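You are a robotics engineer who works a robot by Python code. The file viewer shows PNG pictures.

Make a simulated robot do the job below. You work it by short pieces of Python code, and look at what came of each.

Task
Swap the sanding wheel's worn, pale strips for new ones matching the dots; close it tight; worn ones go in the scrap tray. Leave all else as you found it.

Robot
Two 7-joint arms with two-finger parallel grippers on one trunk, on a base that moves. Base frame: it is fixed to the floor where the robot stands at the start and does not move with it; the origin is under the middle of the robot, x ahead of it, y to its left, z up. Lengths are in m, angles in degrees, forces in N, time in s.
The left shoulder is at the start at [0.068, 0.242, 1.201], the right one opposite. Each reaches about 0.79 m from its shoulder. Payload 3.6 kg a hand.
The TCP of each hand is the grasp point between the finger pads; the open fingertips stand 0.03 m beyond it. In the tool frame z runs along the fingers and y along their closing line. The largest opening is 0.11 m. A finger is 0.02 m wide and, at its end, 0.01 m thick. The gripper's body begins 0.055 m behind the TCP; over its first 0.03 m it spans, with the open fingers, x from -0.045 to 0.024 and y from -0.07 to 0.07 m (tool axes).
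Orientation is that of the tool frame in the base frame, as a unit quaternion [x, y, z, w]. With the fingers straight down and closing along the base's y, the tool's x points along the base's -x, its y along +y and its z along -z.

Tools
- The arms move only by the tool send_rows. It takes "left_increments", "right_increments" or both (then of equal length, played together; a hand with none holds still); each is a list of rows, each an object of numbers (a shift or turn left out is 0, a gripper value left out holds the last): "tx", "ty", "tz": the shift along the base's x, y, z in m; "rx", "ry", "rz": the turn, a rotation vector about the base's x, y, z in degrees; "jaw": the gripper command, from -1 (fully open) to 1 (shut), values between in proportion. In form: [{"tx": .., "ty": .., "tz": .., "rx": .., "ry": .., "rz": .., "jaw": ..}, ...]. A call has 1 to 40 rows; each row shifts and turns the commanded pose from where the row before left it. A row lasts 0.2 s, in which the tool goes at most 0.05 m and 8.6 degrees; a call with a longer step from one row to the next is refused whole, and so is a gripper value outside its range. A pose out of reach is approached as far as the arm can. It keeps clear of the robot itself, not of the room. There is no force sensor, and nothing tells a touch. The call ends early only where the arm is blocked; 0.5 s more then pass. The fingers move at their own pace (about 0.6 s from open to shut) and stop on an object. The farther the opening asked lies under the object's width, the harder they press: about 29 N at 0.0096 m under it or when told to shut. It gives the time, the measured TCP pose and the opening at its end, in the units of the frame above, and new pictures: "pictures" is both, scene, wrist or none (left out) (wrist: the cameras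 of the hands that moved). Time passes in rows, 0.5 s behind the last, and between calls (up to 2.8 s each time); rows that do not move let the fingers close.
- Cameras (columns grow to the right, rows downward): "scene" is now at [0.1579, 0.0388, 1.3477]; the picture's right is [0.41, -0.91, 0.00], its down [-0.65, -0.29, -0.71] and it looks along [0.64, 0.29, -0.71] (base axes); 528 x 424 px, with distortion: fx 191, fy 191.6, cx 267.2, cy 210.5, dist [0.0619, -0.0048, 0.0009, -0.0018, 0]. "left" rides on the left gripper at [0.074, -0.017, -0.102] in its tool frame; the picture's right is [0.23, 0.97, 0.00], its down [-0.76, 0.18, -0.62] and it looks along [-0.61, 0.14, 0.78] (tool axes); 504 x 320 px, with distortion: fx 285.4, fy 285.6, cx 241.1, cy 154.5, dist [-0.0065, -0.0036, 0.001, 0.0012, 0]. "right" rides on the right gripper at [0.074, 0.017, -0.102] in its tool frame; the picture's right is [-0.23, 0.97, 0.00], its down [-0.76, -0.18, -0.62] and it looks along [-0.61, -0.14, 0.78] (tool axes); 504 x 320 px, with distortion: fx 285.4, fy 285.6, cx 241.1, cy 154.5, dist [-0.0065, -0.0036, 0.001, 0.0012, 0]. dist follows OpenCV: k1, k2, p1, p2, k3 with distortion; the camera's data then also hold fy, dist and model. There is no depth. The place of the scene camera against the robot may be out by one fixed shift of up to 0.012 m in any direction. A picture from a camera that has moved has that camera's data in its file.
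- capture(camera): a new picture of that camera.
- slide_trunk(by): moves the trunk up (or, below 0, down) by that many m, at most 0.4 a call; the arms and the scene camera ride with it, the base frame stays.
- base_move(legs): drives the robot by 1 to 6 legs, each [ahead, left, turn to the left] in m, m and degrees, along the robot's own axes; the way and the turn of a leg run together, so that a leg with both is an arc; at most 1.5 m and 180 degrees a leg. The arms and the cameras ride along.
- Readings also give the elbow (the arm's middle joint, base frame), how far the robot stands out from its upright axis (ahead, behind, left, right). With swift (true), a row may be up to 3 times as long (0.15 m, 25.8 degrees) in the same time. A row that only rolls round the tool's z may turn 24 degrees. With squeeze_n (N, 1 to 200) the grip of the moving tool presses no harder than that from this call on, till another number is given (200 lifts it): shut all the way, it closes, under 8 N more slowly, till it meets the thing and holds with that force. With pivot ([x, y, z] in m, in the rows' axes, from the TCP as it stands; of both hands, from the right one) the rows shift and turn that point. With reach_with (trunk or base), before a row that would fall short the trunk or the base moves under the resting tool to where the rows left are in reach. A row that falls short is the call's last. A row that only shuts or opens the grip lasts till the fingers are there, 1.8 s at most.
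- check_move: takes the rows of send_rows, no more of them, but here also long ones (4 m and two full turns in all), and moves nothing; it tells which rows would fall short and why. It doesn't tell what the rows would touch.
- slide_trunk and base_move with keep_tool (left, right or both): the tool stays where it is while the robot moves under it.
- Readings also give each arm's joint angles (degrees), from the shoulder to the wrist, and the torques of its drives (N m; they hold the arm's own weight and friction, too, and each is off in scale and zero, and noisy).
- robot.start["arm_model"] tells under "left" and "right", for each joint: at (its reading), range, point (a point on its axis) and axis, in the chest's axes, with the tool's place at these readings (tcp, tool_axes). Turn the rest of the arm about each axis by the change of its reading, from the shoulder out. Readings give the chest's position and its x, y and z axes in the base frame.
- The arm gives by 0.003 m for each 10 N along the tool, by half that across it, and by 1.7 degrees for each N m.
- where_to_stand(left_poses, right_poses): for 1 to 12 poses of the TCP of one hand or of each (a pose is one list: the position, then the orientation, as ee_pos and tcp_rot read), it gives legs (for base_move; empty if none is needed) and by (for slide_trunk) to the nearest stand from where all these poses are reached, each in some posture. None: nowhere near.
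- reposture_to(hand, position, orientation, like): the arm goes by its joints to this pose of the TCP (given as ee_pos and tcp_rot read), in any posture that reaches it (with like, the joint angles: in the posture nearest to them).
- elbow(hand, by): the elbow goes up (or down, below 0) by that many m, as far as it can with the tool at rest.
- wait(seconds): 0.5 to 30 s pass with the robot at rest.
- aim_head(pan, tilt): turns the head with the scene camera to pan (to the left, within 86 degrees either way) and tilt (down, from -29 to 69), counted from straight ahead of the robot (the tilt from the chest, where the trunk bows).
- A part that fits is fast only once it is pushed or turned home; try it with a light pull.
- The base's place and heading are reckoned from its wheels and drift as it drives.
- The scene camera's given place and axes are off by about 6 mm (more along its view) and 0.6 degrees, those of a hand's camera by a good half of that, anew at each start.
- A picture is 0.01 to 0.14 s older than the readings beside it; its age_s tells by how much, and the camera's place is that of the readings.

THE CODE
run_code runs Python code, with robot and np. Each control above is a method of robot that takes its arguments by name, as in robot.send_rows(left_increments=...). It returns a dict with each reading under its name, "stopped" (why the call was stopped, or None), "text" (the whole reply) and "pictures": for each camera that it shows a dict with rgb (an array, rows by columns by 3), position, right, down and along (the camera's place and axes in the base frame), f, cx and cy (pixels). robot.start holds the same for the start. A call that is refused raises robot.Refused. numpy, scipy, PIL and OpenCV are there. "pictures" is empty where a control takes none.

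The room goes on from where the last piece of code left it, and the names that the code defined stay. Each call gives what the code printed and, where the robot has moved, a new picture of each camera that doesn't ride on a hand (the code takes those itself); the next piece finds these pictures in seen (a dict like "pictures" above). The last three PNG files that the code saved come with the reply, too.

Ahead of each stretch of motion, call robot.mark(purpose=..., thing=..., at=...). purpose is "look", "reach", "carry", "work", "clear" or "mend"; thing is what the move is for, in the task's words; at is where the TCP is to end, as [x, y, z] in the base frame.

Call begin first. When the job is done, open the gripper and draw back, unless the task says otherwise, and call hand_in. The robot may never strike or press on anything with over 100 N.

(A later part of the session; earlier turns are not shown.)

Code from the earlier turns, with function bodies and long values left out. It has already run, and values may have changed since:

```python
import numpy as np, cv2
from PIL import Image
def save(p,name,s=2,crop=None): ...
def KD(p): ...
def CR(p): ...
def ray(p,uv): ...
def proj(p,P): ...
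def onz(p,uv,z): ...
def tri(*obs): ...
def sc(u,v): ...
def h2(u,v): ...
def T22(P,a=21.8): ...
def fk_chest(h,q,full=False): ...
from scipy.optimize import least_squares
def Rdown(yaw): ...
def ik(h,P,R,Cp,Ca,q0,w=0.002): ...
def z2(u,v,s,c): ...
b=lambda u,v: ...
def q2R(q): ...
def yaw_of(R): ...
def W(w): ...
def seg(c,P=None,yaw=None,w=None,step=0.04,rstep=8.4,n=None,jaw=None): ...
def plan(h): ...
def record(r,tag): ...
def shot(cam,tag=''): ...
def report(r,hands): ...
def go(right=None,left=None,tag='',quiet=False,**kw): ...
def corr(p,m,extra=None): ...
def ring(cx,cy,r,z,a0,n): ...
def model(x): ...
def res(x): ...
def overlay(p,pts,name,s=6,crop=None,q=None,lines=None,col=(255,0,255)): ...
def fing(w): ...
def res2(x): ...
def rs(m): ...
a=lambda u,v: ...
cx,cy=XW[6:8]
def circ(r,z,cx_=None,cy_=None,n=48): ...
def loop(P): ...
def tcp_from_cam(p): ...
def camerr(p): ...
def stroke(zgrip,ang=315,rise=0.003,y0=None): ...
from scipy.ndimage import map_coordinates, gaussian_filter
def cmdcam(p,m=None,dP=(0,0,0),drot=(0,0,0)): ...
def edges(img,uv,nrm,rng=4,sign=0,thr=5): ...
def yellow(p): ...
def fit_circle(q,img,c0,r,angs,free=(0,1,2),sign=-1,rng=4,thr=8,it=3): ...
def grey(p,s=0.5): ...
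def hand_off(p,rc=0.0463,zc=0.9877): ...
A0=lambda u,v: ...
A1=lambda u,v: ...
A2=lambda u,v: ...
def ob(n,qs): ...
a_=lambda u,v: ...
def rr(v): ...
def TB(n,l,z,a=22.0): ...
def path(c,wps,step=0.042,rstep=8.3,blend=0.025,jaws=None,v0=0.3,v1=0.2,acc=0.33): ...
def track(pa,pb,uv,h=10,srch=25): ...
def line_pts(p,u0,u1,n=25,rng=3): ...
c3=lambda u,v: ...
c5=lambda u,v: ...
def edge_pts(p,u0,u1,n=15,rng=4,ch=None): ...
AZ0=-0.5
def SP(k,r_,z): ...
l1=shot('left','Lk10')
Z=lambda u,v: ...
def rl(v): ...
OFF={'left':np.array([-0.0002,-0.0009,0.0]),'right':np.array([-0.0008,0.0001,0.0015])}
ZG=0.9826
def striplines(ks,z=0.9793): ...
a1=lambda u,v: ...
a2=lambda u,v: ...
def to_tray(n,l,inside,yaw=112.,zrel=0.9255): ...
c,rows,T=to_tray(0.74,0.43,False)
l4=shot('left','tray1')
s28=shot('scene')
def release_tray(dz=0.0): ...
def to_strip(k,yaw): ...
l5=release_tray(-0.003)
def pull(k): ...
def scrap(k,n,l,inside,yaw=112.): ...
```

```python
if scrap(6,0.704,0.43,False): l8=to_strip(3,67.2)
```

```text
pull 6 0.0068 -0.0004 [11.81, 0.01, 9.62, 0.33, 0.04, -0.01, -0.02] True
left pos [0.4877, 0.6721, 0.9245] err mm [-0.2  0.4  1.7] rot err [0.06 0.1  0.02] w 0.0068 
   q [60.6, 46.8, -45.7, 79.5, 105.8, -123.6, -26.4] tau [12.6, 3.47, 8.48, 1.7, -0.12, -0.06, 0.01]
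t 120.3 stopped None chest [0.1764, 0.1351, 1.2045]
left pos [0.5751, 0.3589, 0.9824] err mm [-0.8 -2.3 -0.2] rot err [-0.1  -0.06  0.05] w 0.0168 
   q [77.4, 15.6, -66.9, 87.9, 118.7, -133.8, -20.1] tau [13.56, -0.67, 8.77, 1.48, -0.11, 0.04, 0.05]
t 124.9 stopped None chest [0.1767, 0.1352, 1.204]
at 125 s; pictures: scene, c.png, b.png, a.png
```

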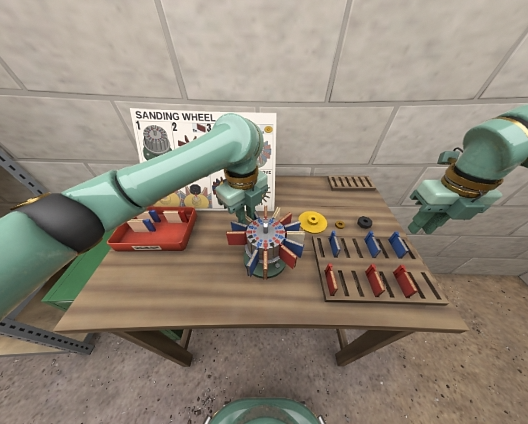

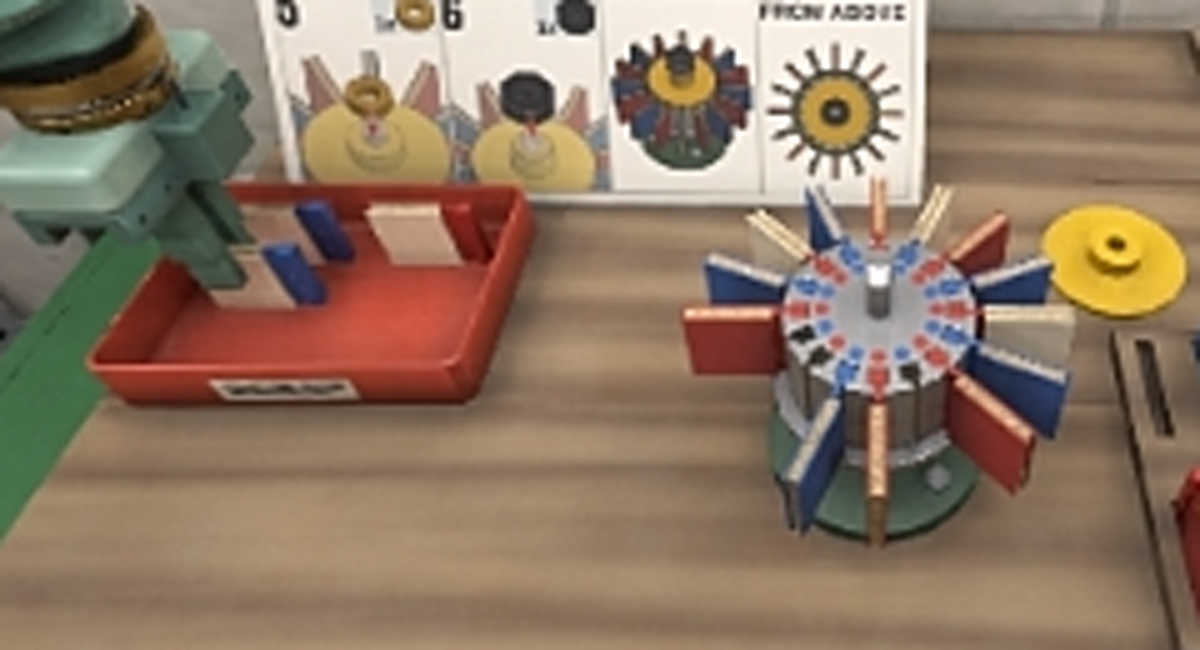

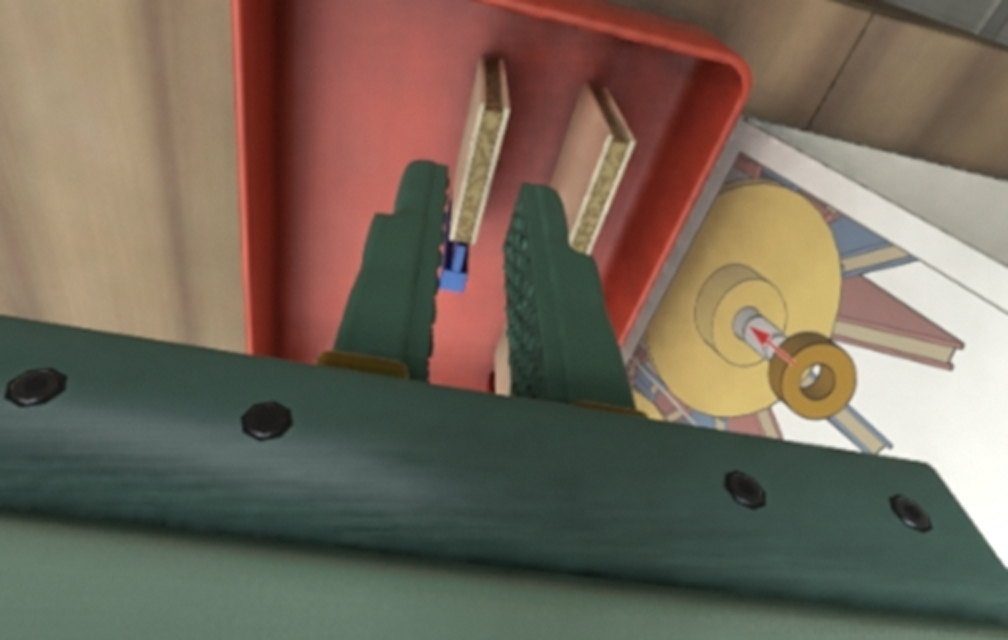

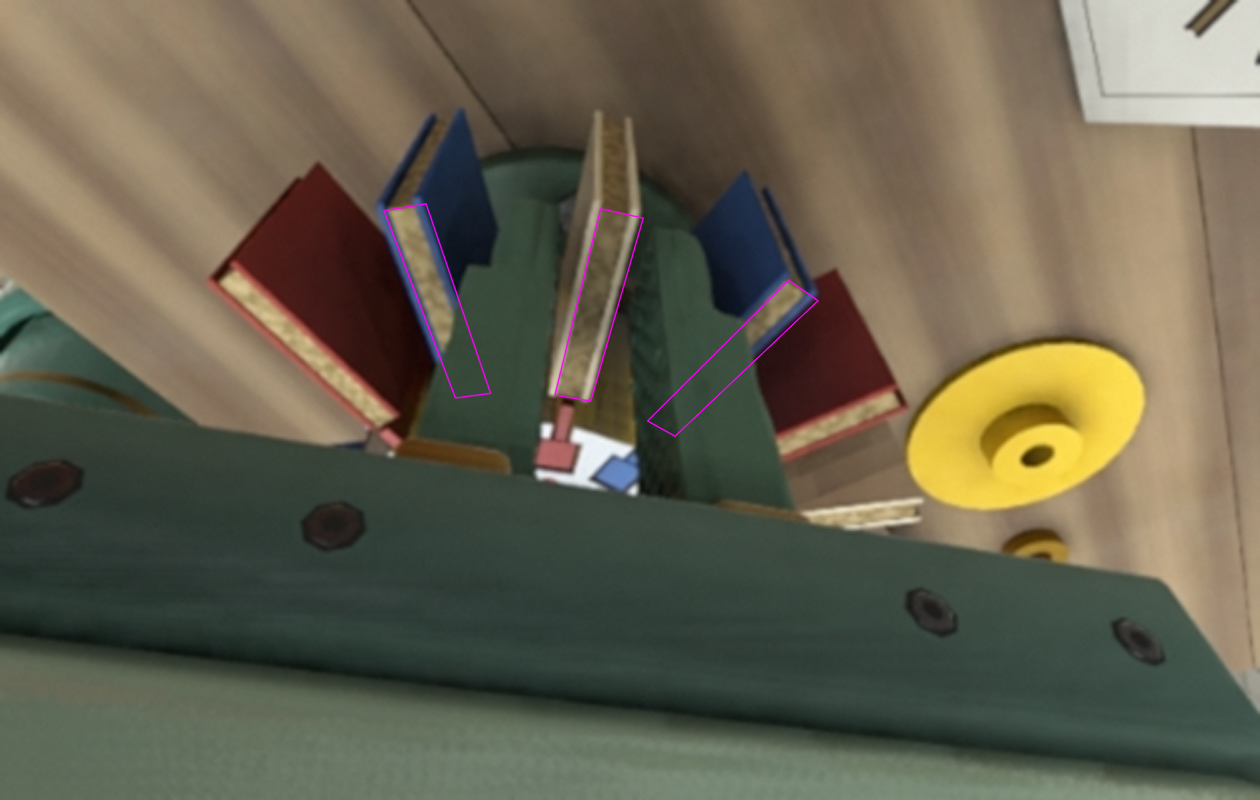

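```python
if scrap(3,0.704,0.345,False): l9=to_strip(13,112.2)
```

```text
pull 3 0.0069 0.0019 [14.2, -0.01, 9.73, 0.95, -0.29, -0.14, 0.01] True
left pos [0.5197, 0.5924, 0.9241] err mm [-0.1 -0.5  1.3] rot err [-0.03  0.16  0.17] w 0.0069 
   q [70.8, 44.3, -64.5, 85.4, 109.2, -115.6, -15.6] tau [12.63, 2.3, 9.62, 1.46, -0.11, 0.04, -0.03]
t 130.3 stopped None chest [0.1766, 0.135, 1.2023]
left pos [0.5728, 0.2241, 0.982] err mm [-1.9 -0.4 -0.6] rot err [ 0.03  0.25 -0.03] w 0.0165 
   q [87.7, -0.4, -82.9, 81.5, 118.7, -117.4, 30.0] tau [13.27, -0.75, 9.7, 0.96, -0.12, 0.07, 0.02]
t 135.1 stopped None chest [0.1766, 0.1349, 1.2028]
at 135 s; pictures: scene, c.png, b.png, a.png
```

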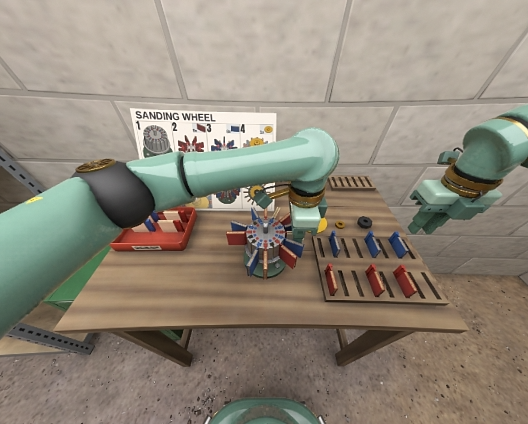

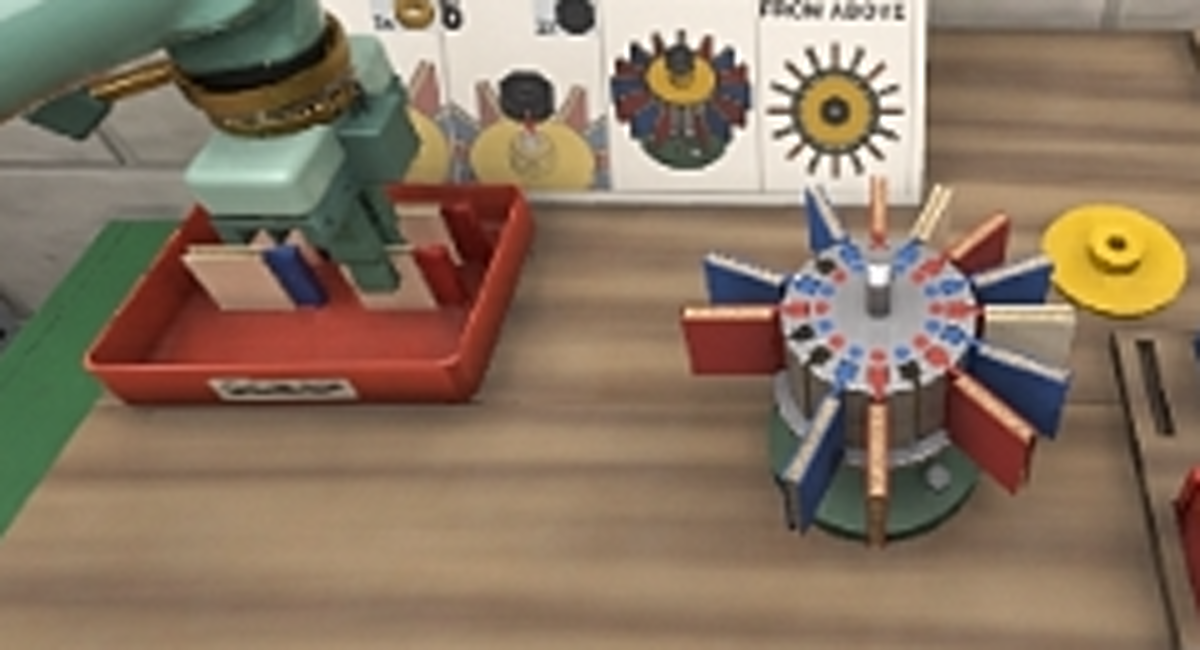

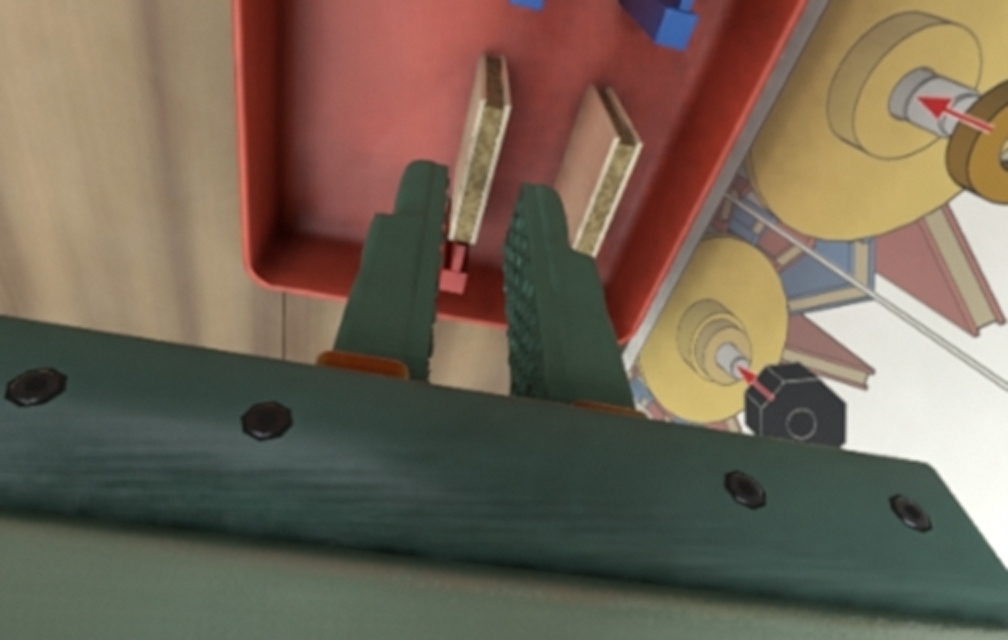

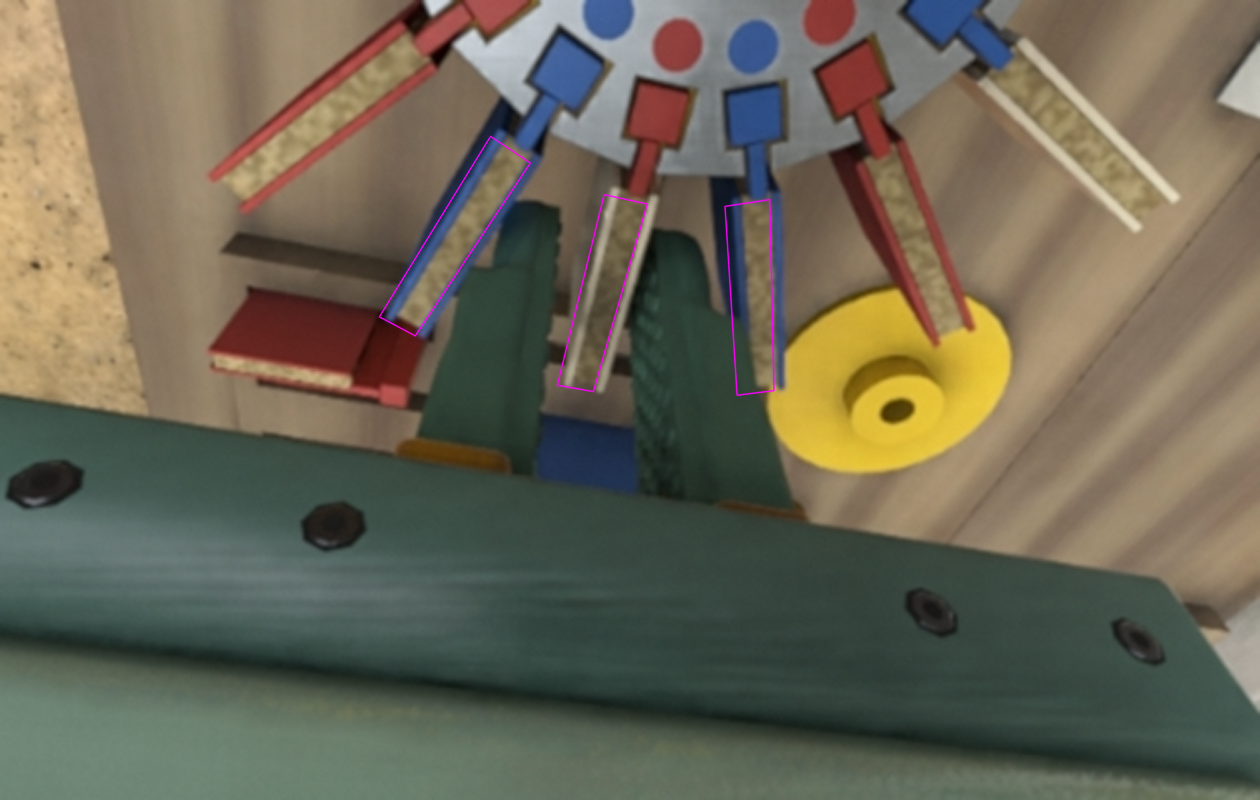

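```python
if scrap(13,0.668,0.43,True): l10=to_strip(0,179.7)
```

```text
pull 13 0.0071 0.0015 [13.29, -1.53, 9.59, 0.67, 0.3, 0.11, 0.09] True
left pos [0.4606, 0.6377, 0.9229] err mm [-1.4 -2.   0.1] rot err [0.03 0.25 0.17] w 0.0071 
   q [65.6, 55.7, -60.7, 92.3, 110.1, -113.4, -21.3] tau [10.92, 3.77, 10.15, 1.28, -0.04, 0.06, -0.04]
t 141.4 stopped None chest [0.1763, 0.1351, 1.2028]
left pos [0.6189, 0.2903, 0.9828] err mm [-2.1 -2.2  0.2] rot err [-0.23  0.12 -0.27] w 0.0168 
   q [94.1, 3.4, -90.2, 70.6, 121.1, -107.2, 78.6] tau [13.95, 0.04, 9.36, 0.16, -0.15, 0.1, -0.03]
t 146.3 stopped None chest [0.1761, 0.1345, 1.2051]
at 146 s; pictures: scene, c.png, b.png, a.png
```

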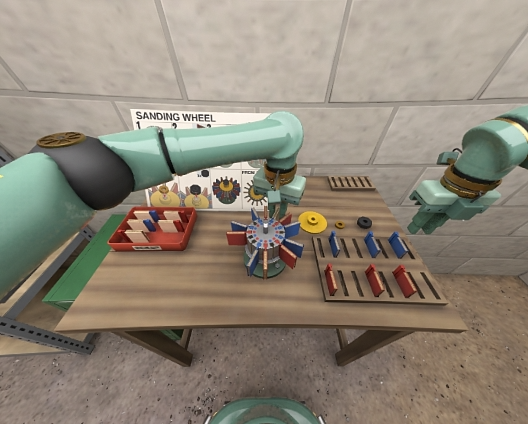

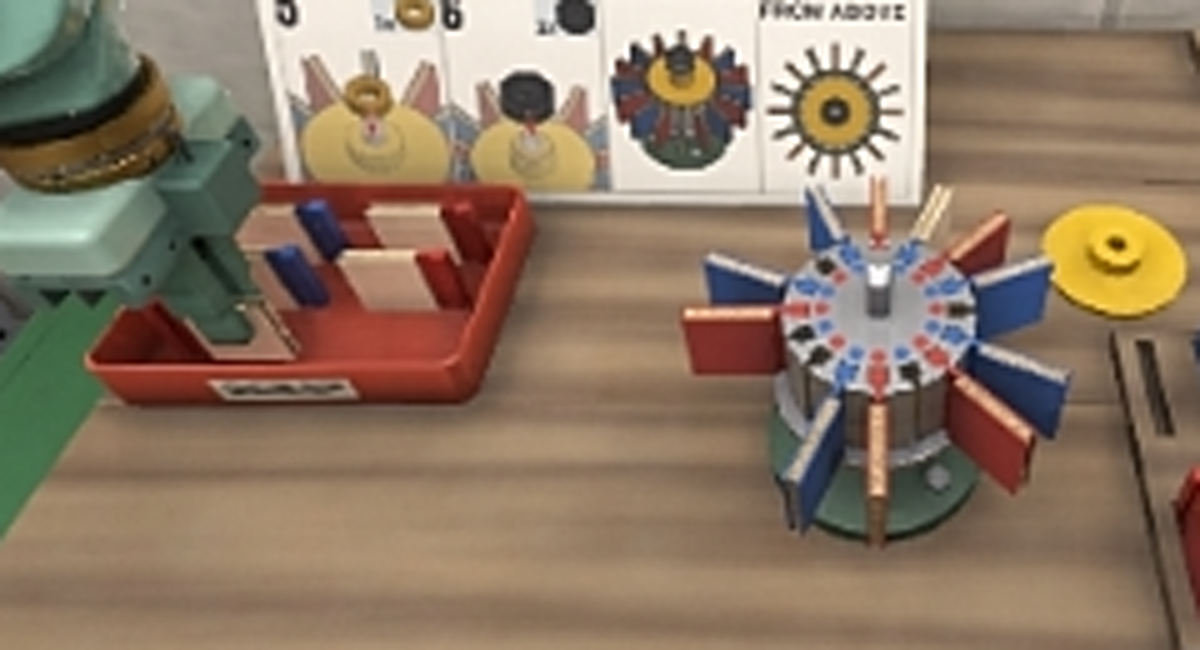

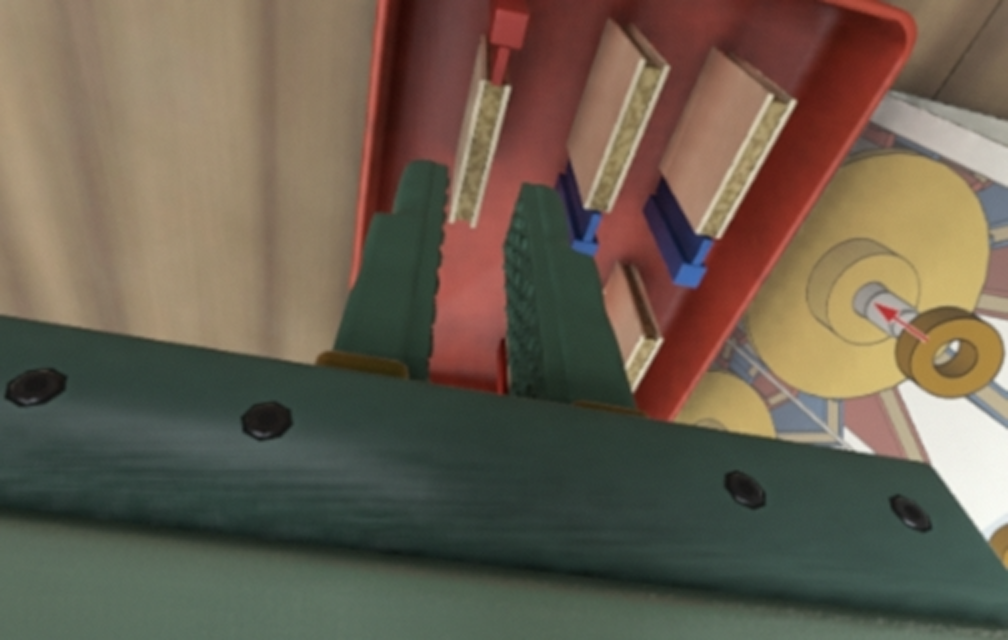

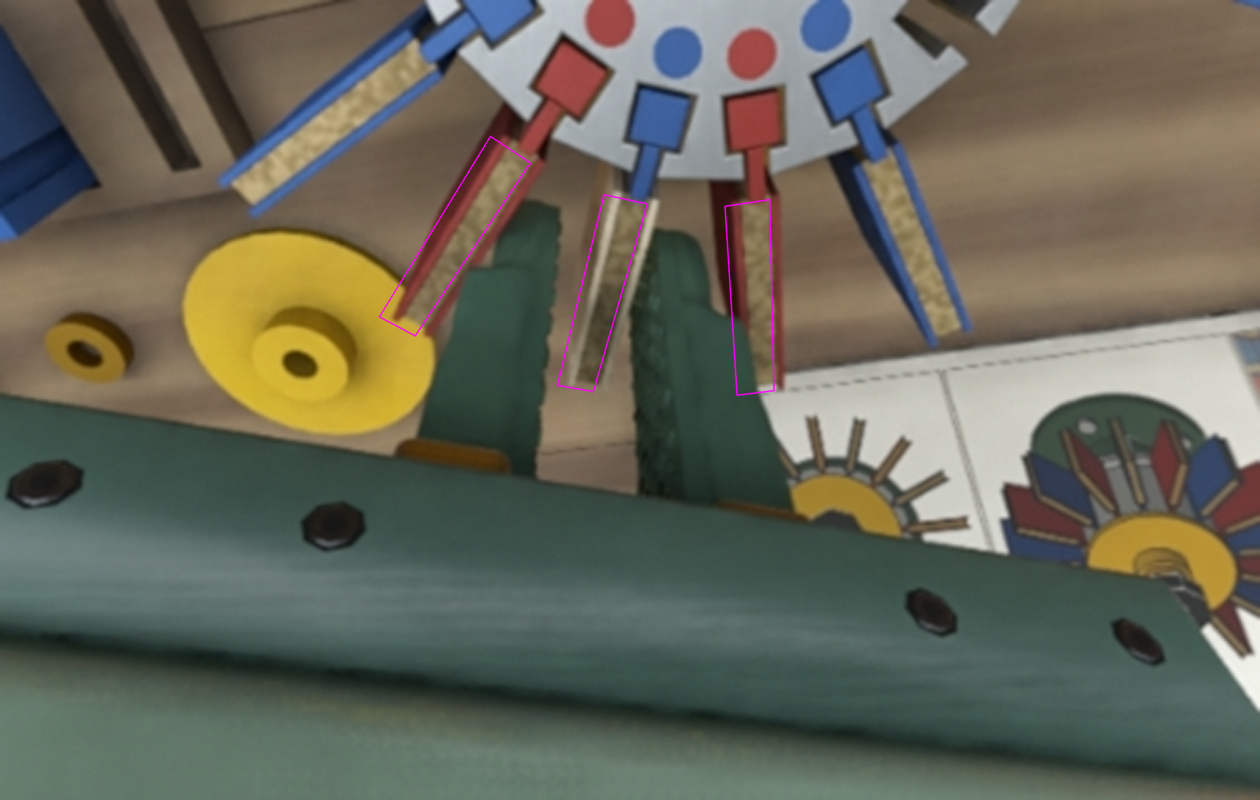

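```python
if scrap(0,0.668,0.345,True):
    c=plan('left'); P=c['P'].copy(); E=TB(0.58,0.44,1.10)
    robot.mark(purpose='clear',thing='scrap tray',at=list(E))
    rows=path(c,[([P[0],P[1],1.03],None),(E,None)],v0=0.5)
    r=go(left=(c,rows),tag='L parked'); s30=shot('scene'); save(s30,'a.png',6,(90,170,330,300))
```

```text
pull 0 0.007 0.0006 [14.71, -1.66, 10.7, 0.14, 0.64, 0.49, 0.07] True
left pos [0.4928, 0.5601, 0.9248] err mm [-1.1 -0.7  2. ] rot err [ 0.09 -0.06  0.17] w 0.007 
   q [64.8, 45.9, -59.1, 96.5, 109.9, -121.3, -5.4] tau [11.75, 2.11, 9.31, 1.67, -0.11, 0.01, 0.03]
t 152.2 stopped None chest [0.1755, 0.1356, 1.2047]
left pos [0.371, 0.6245, 1.101] err mm [-1.9 -0.7  1. ] rot err [ 0.09 -0.06  0.17] w 0.017 
   q [90.4, 72.7, -64.1, 112.4, 148.2, -138.7, 3.0] tau [8.91, 1.05, 9.08, -0.54, 0.04, -0.06, 0.06]
t 155.5 stopped None chest [0.1753, 0.1357, 1.2047]
at 155 s; pictures: scene, c.png, b.png, a.png
```

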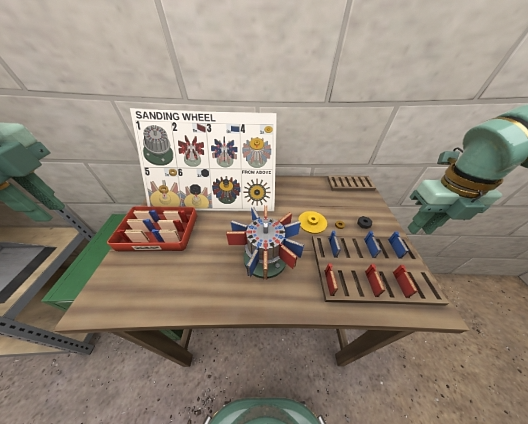

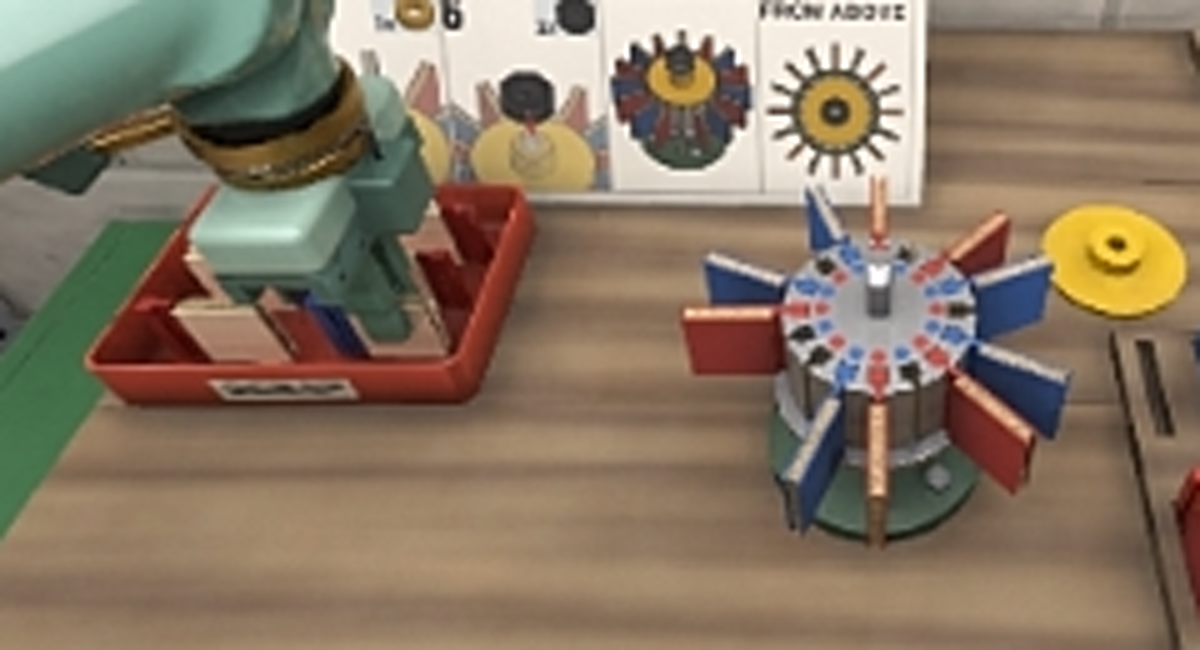

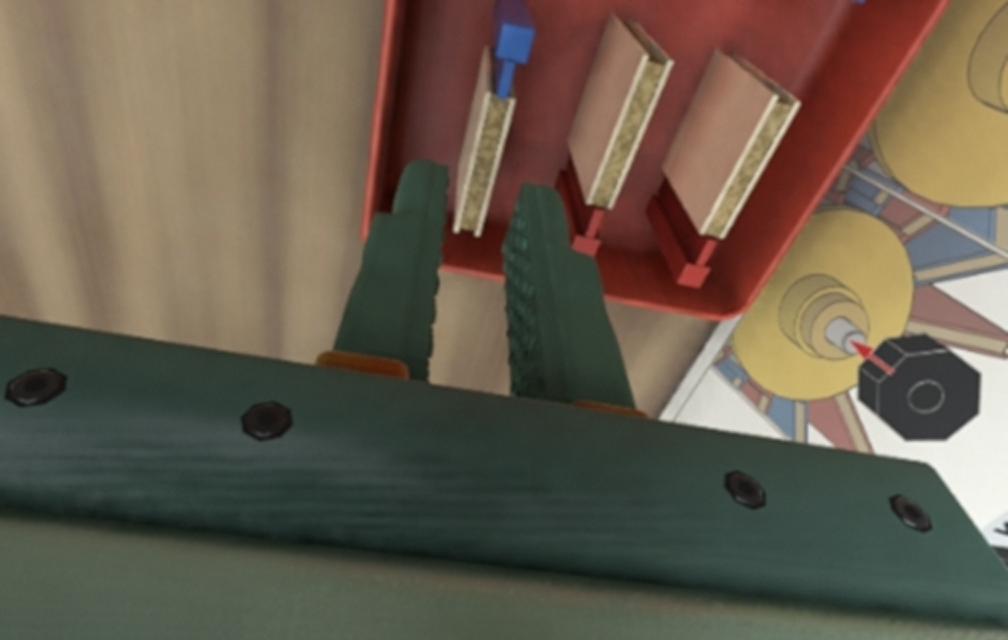

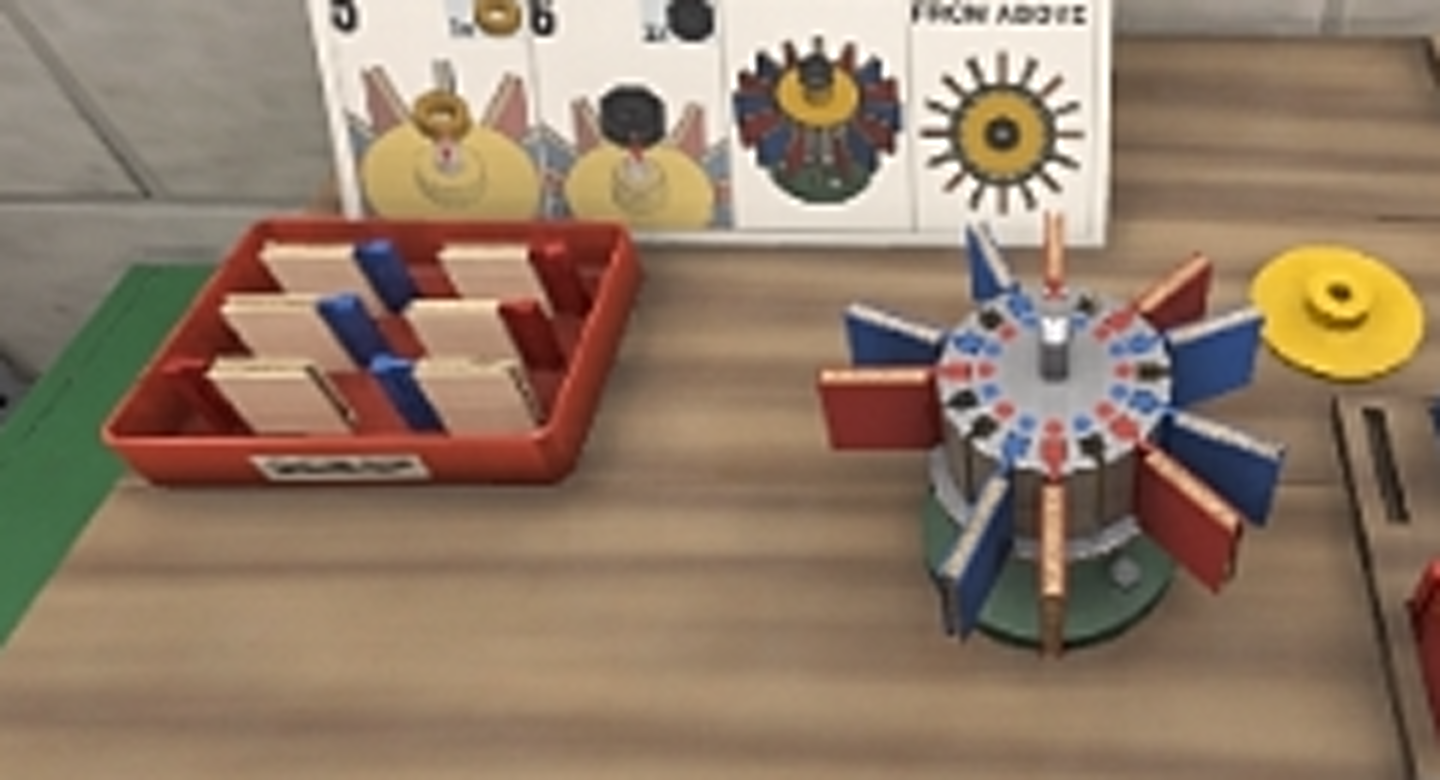

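```python
p27b=shot('right','b3above2'); save(p27b,'a.png',8,(100,0,300,120)); save(l10,'b.png',9,(200,0,400,100)); save(l9,'c.png',12,(200,0,340,90))
```

```text
at 155 s; pictures: a.png, b.png, c.png
```

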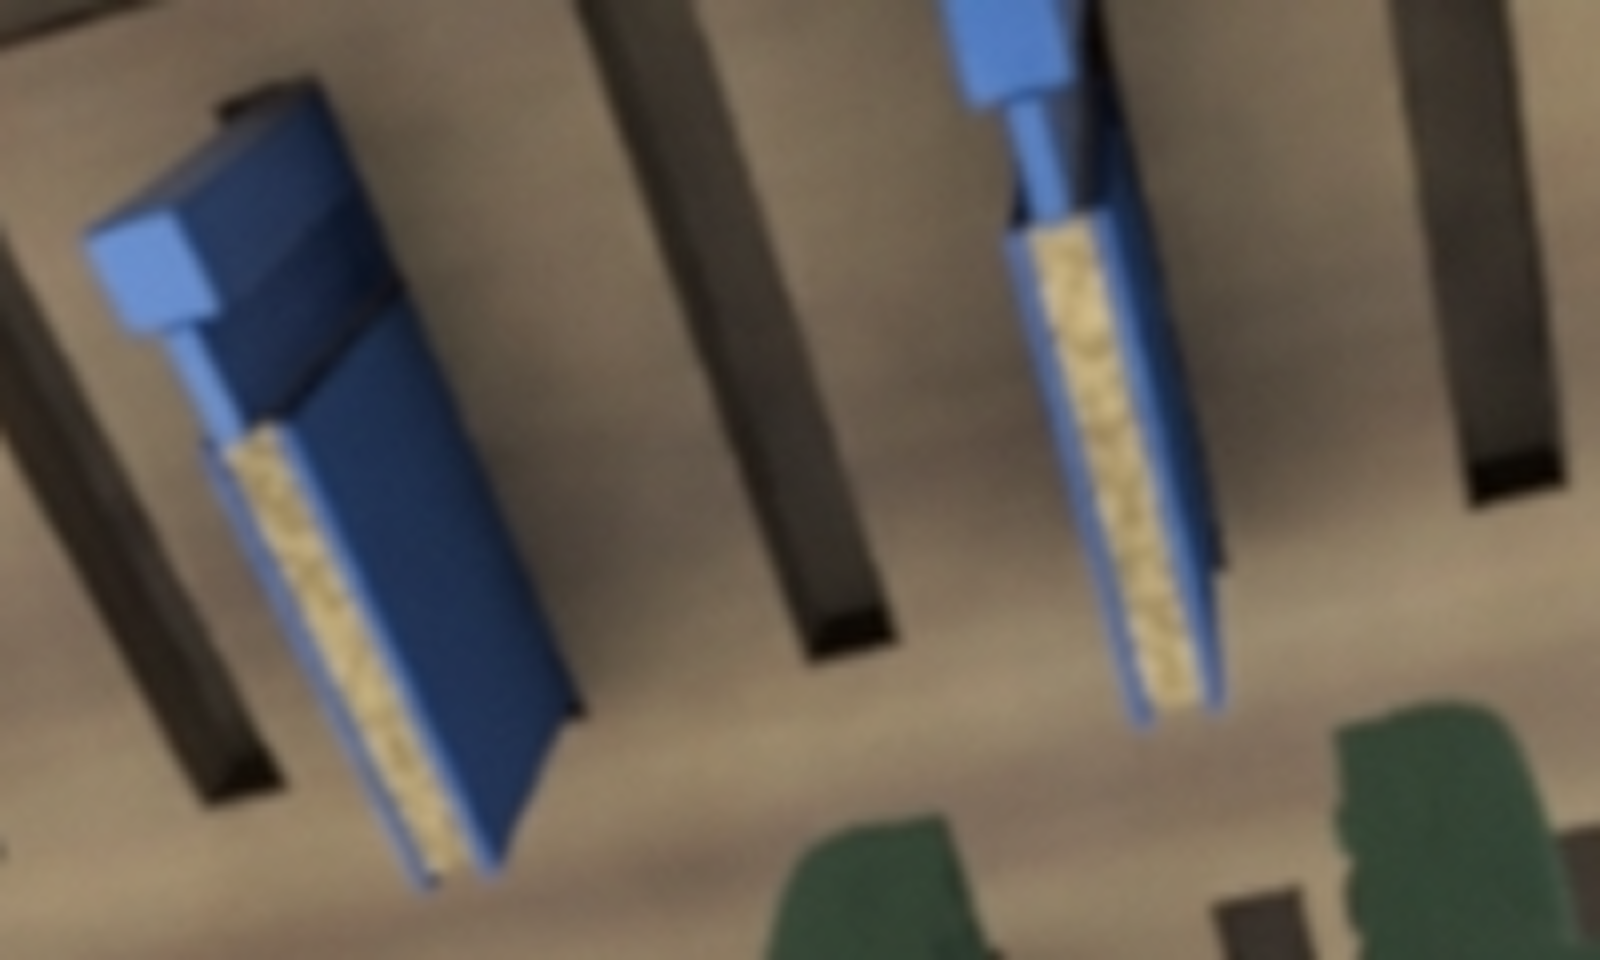

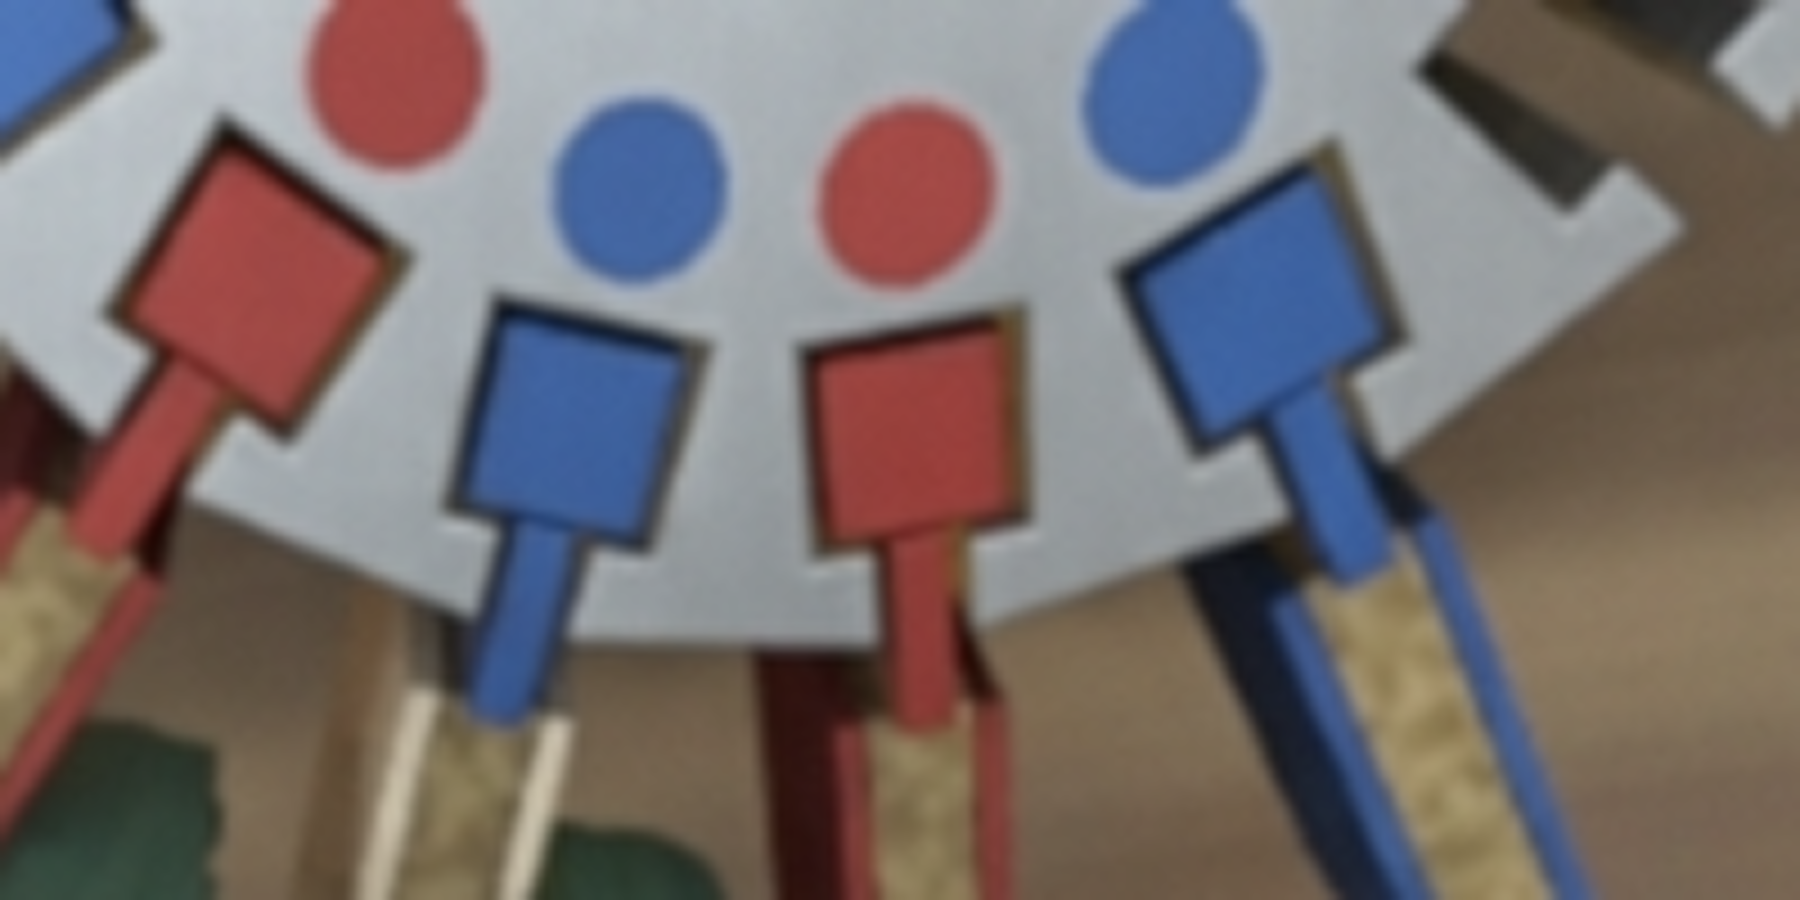

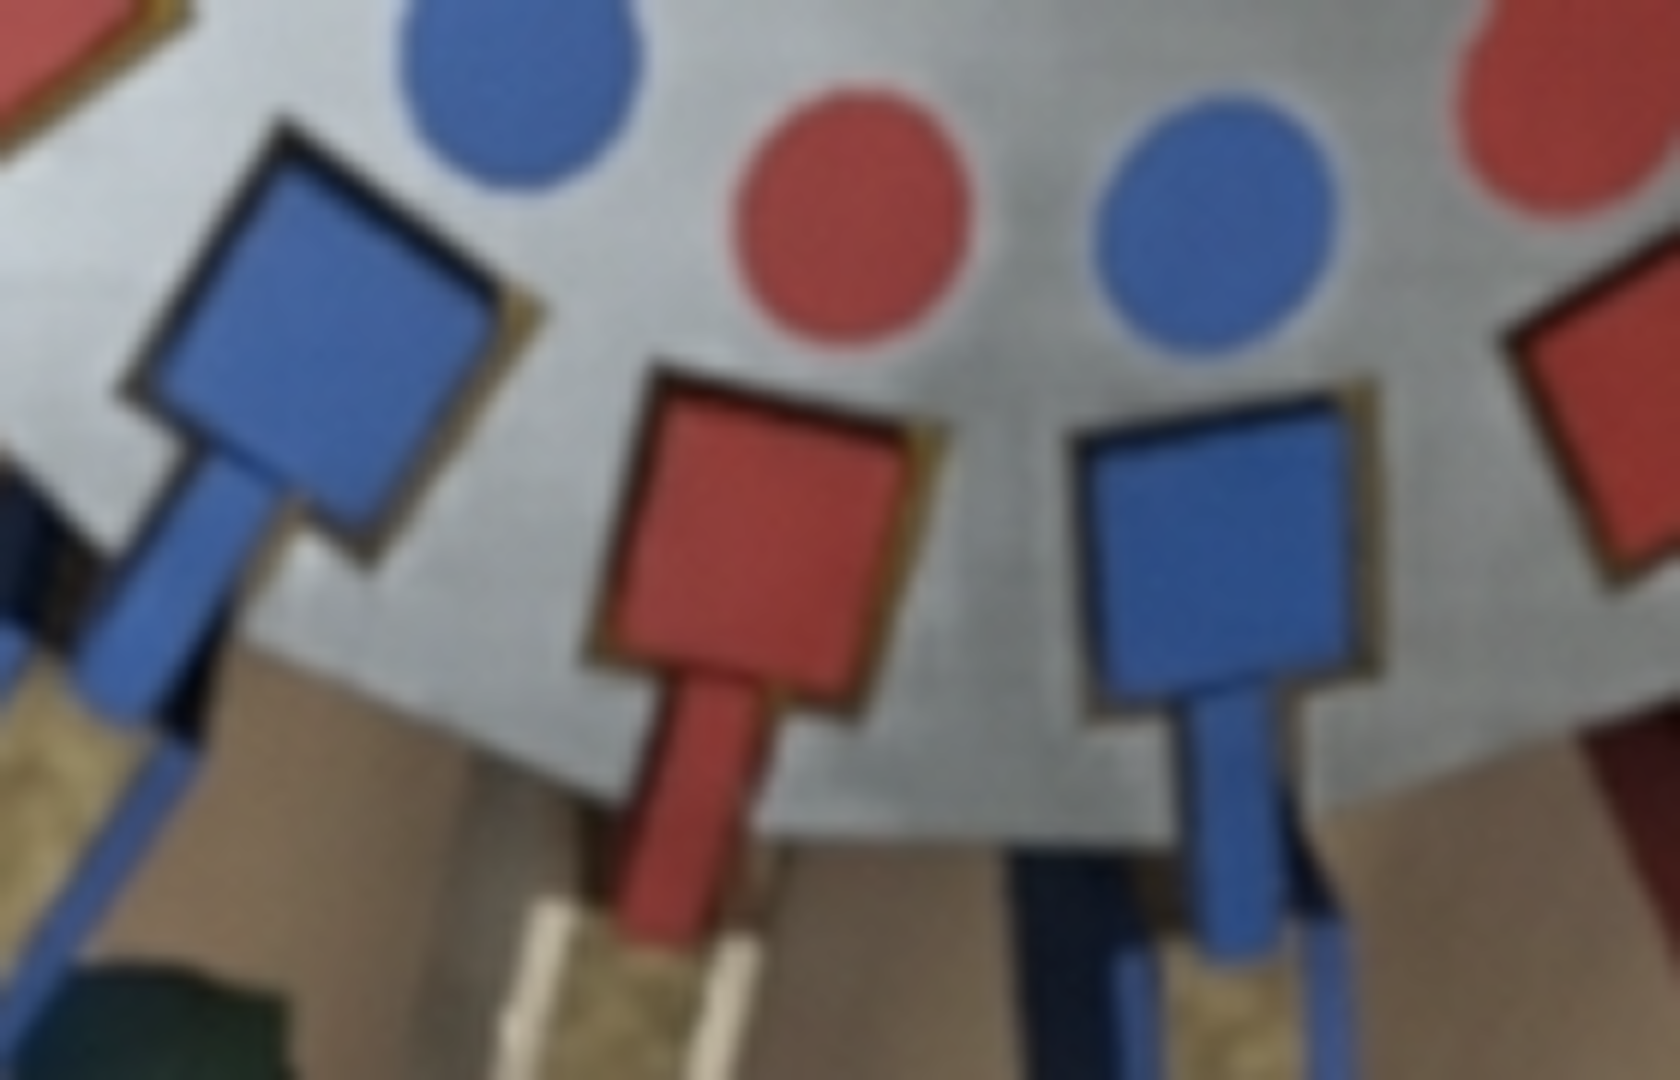

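```python
HUB=dict(rd=0.0273,z=0.9827,rdot=0.0033)
def chroma(p):
    f=p['rgb'].astype(float); return gaussian_filter(f[...,0]-f[...,2],0.6)
def fit_hub(p,x0=(0,0,0,0),ks=range(16),free_r=False,drot=(0,0),it=4,rng=6,verbose=False,prior=(3,3,3,1.0)):
    """hand offset (mm,mm,mm,deg yaw) from the coloured dots"""
    ch=chroma(p); g=grey(p,0.4); an=np.radians(np.arange(0,360,15)); v=np.r_[x0,HUB['rdot']*1000].astype(float)
    def pts(v,dr=0): return np.vstack([SP(k,HUB['rd'],HUB['z'])+np.c_[np.cos(an),np.sin(an),0*an]*(v[4]/1000+dr) for k in ks])
    cam=lambda v:cmdcam(p,dP=v[:3]/1000,drot=(drot[0],drot[1],v[3]))
    K=np.repeat(list(ks),len(an)); sg=np.where(K%2==1,1.,-1.); f=p['rgb'].astype(float)
    for i in range(it):
        q=cam(v); uv=proj(q,pts(v)); n=proj(q,pts(v,0.001))-uv; n/=np.linalg.norm(n,axis=1)[:,None]
        e=np.zeros_like(uv); ok=np.zeros(len(uv),bool)
        for s_ in(1,-1):
            m=sg==s_
            if not m.any(): continue
            e[m],ok[m]=edges(ch*s_,uv[m],n[m],rng,-1,10) if i<2 else edges(g,uv[m],n[m],rng,1,6)
        col=lambda u:np.array([map_coordinates(f[...,j],[u[:,1],u[:,0]],order=1,mode='nearest') for j in range(3)]).T
        ci,co=col(e-2.5*n),col(e+2.2*n)
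        ok&=((ci[:,0]-ci[:,2])*sg>35)&(abs(co[:,0]-co[:,2])<32)&(co.mean(1)>ci.mean(1)+8)
        def fn(w): return np.r_[np.sum((proj(cam(w),pts(w))-e)*n,1)[ok]/0.3,(w[:4]-np.array(x0))/np.array(prior)]
        s=least_squares(fn,v,loss='soft_l1'); v=s.x; rng=max(1.75,rng/1.7)
    sd=np.sqrt(np.diag(np.linalg.inv(s.jac.T@s.jac)))
    info=dict(n=int(ok.sum()),med=round(float(np.median(abs(s.fun[:-4])))*0.3,2),sd=np.round(sd[:4],2),rdot=round(v[4],2),dots=sorted(set(K[ok].tolist())))
    return v[:4],cam(v),info
def slotframe(k,P):
    a_=np.radians(AZ0+22.5*k); d=np.array(P)-[cx,cy,0]; return np.round([1000*(d[0]*np.cos(a_)+d[1]*np.sin(a_)),1000*(-d[0]*np.sin(a_)+d[1]*np.cos(a_))],2)
v,q,info=fit_hub(l10,(-1,-1,0,0)); print(v,info); Zb=lambda u,v:z2(u,v,9,(200,0))
for k,nm,uvs in [(0,'slot',[(495,291),(712,341),(649,552),(445,505)]),(0,'bead',[(515,318),(685,357),(636,541),(470,503)]),(1,'slot',[(800,344),(1026,303),(1030,521),(814,556)]),(1,'bead',[(822,366),(997,333),(1005,517),(833,546)]),(15,'slot',[(222,114),(413,255),(290,443),(103,314)]),(2,'slot',[(1113,269),(1335,140),(1410,338),(1198,459)]),(0,'neck',[(472,610),(570,640),(497,520),(590,545)])]:
    print(k,nm,[slotframe(k,onz(q,Zb(*u),HUB['z'])).tolist() for u in uvs])
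v,q,info=fit_hub(l9,(-1,-1,0,0)); print(v,info); Zb=lambda u,v:z2(u,v,12,(200,0))
for k,nm,uvs in [(13,'slot',[(653,362),(948,426),(860,718),(580,660)]),(14,'slot',[(1067,432),(1380,378),(1385,676),(1085,720)]),(12,'slot',[(280,112),(548,308),(370,575),(113,392)])]:
    print(k,nm,[slotframe(k,onz(q,Zb(*u),HUB['z'])).tolist() for u in uvs])
print(fit_hub(l1)[::2])
q=cmdcam(p27b,dP=OFF['right']); Zc=lambda u,v:z2(u,v,8,(100,0))
for nm,z,uvs in [('b3 bead',0.9197,[(975,108),(1075,83)]),('b3 flap',0.9175,[(1005,235),(1110,207),(1135,730),(1225,715)]),('b2 bead',0.9197,[(85,240),(172,207),(222,308),(135,337)]),('b2 flap',0.9175,[(200,440),(292,423),(425,892),(503,877)]),('slot5',0.8818,[(807,665),(900,643)]),('slot7',0.8818,[(1472,510),(1568,488)]),('slot3',0.8818,[(205,808),(288,790)]),('slot4 far',0.8818,[(217,107),(317,75)])]:
    print(nm,[np.round(T22(onz(q,Zc(*u),z),22)[:2],4).tolist() for u in uvs])
```

```text
[-0.7344 -2.9787  1.1254 -0.7037] {'n': 80, 'med': 0.06, 'sd': array([0.04, 0.09, 0.17, 0.09]), 'rdot': np.float64(3.47), 'dots': [0, 1, 2, 15]}
0 slot [[32.22, -4.71], [32.22, 4.52], [41.3, 4.46], [41.2, -4.67]]
0 bead [[33.07, -3.65], [33.07, 3.62], [40.96, 3.78], [40.89, -3.64]]
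1 slot [[32.25, -4.58], [32.24, 4.64], [41.39, 4.63], [41.3, -4.64]]
1 bead [[33.3, -3.75], [33.23, 3.44], [41.02, 3.57], [41.0, -3.8]]
15 slot [[32.35, -4.78], [32.34, 4.42], [41.46, 4.53], [41.48, -4.7]]
2 slot [[32.23, -4.53], [32.39, 4.74], [41.36, 4.75], [41.38, -4.47]]
0 neck [[45.47, -2.43], [45.87, 2.15], [41.35, -2.33], [41.55, 1.88]]
[-1.2347 -2.1967 -0.8014 -0.6207] {'n': 75, 'med': 0.06, 'sd': array([0.1 , 0.03, 0.18, 0.1 ]), 'rdot': np.float64(3.48), 'dots': [12, 13, 14, 15]}
13 slot [[32.37, -4.73], [32.24, 4.44], [41.43, 4.36], [41.55, -4.79]]
14 slot [[32.29, -4.7], [32.35, 4.67], [41.49, 4.67], [41.26, -4.77]]
12 slot [[32.35, -4.84], [32.27, 4.56], [41.81, 4.57], [41.7, -4.8]]
(array([-0.1191, -0.9628, -1.0936, -0.3274]), {'n': 141, 'med': 0.09, 'sd': array([0.18, 0.25, 0.42, 0.09]), 'rdot': np.float64(3.27), 'dots': [3, 4, 5, 6, 7, 8, 9, 10]})
b3 bead [[0.666, -0.2893], [0.6659, -0.2969]]
b3 flap [[0.6563, -0.2888], [0.6564, -0.2972], [0.6135, -0.2891], [0.6131, -0.2971]]
b2 bead [[0.673, -0.2203], [0.6736, -0.228], [0.6659, -0.2282], [0.6655, -0.2205]]
b2 flap [[0.6563, -0.2206], [0.6558, -0.2286], [0.6128, -0.221], [0.6126, -0.2287]]
slot5 [[0.6116, -0.2536], [0.6117, -0.2637]]
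slot7 [[0.612, -0.3229], [0.612, -0.3324]]
slot3 [[0.611, -0.1849], [0.6109, -0.1947]]
slot4 far [[0.6746, -0.219], [0.6749, -0.2289]]
at 155 s; pictures: none, as the robot has not moved
```

```python
ZR=0.9218
robot.mark(purpose='reach',thing='new blue strip',at=list(TB(0.6326,-0.2931,ZR)))
c=plan('right'); G=TB(0.6326,-0.2931,ZR)-OFF['right']
rows=path(c,[(G+[0,0,0.035],22.1),(G,22.1)],step=0.028)+seg(c)
r=go(right=(c,rows),tag='R at b3'); g1=shot('right','atb3')
c=plan('right'); rows=seg(c,jaw=1.)+seg(c,G+[0,0,0.008],step=0.004)+seg(c,G+[0,0,0.03],step=0.011)
robot.mark(purpose='carry',thing='new blue strip',at=list(SP(10,0.074,1.04)))
r=go(right=(c,rows),tag='R lifted b3'); g2=shot('right','liftb3')
Image.fromarray(np.hstack([overlay(p,None,None,6,(180,0,310,170)) for p in (g1,g2)])).save('a.png')
```

```text
right pos [0.6959, -0.0342, 0.9221] err mm [-1.2  0.7  1.8] rot err [ 0.04 -0.22 -0.09] w 0.022 
   q [96.0, 63.4, -104.2, 102.1, -120.4, 88.9, 13.5] tau [10.11, -0.71, 5.71, 1.22, -0.18, -0.12, -0.04]
t 157.0 stopped None chest [0.1754, 0.1356, 1.2047]
right pos [0.6945, -0.0344, 0.9533] err mm [-2.6  0.5  3. ] rot err [ 0.04 -0.22 -0.09] w 0.0066 
   q [99.8, 64.3, -103.4, 103.7, -120.1, 93.9, 11.6] tau [10.38, -1.22, 5.64, 0.58, -0.13, 0.07, 0.01]
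t 158.7 stopped None chest [0.1754, 0.1356, 1.2047]
at 159 s; pictures: scene, a.png
```

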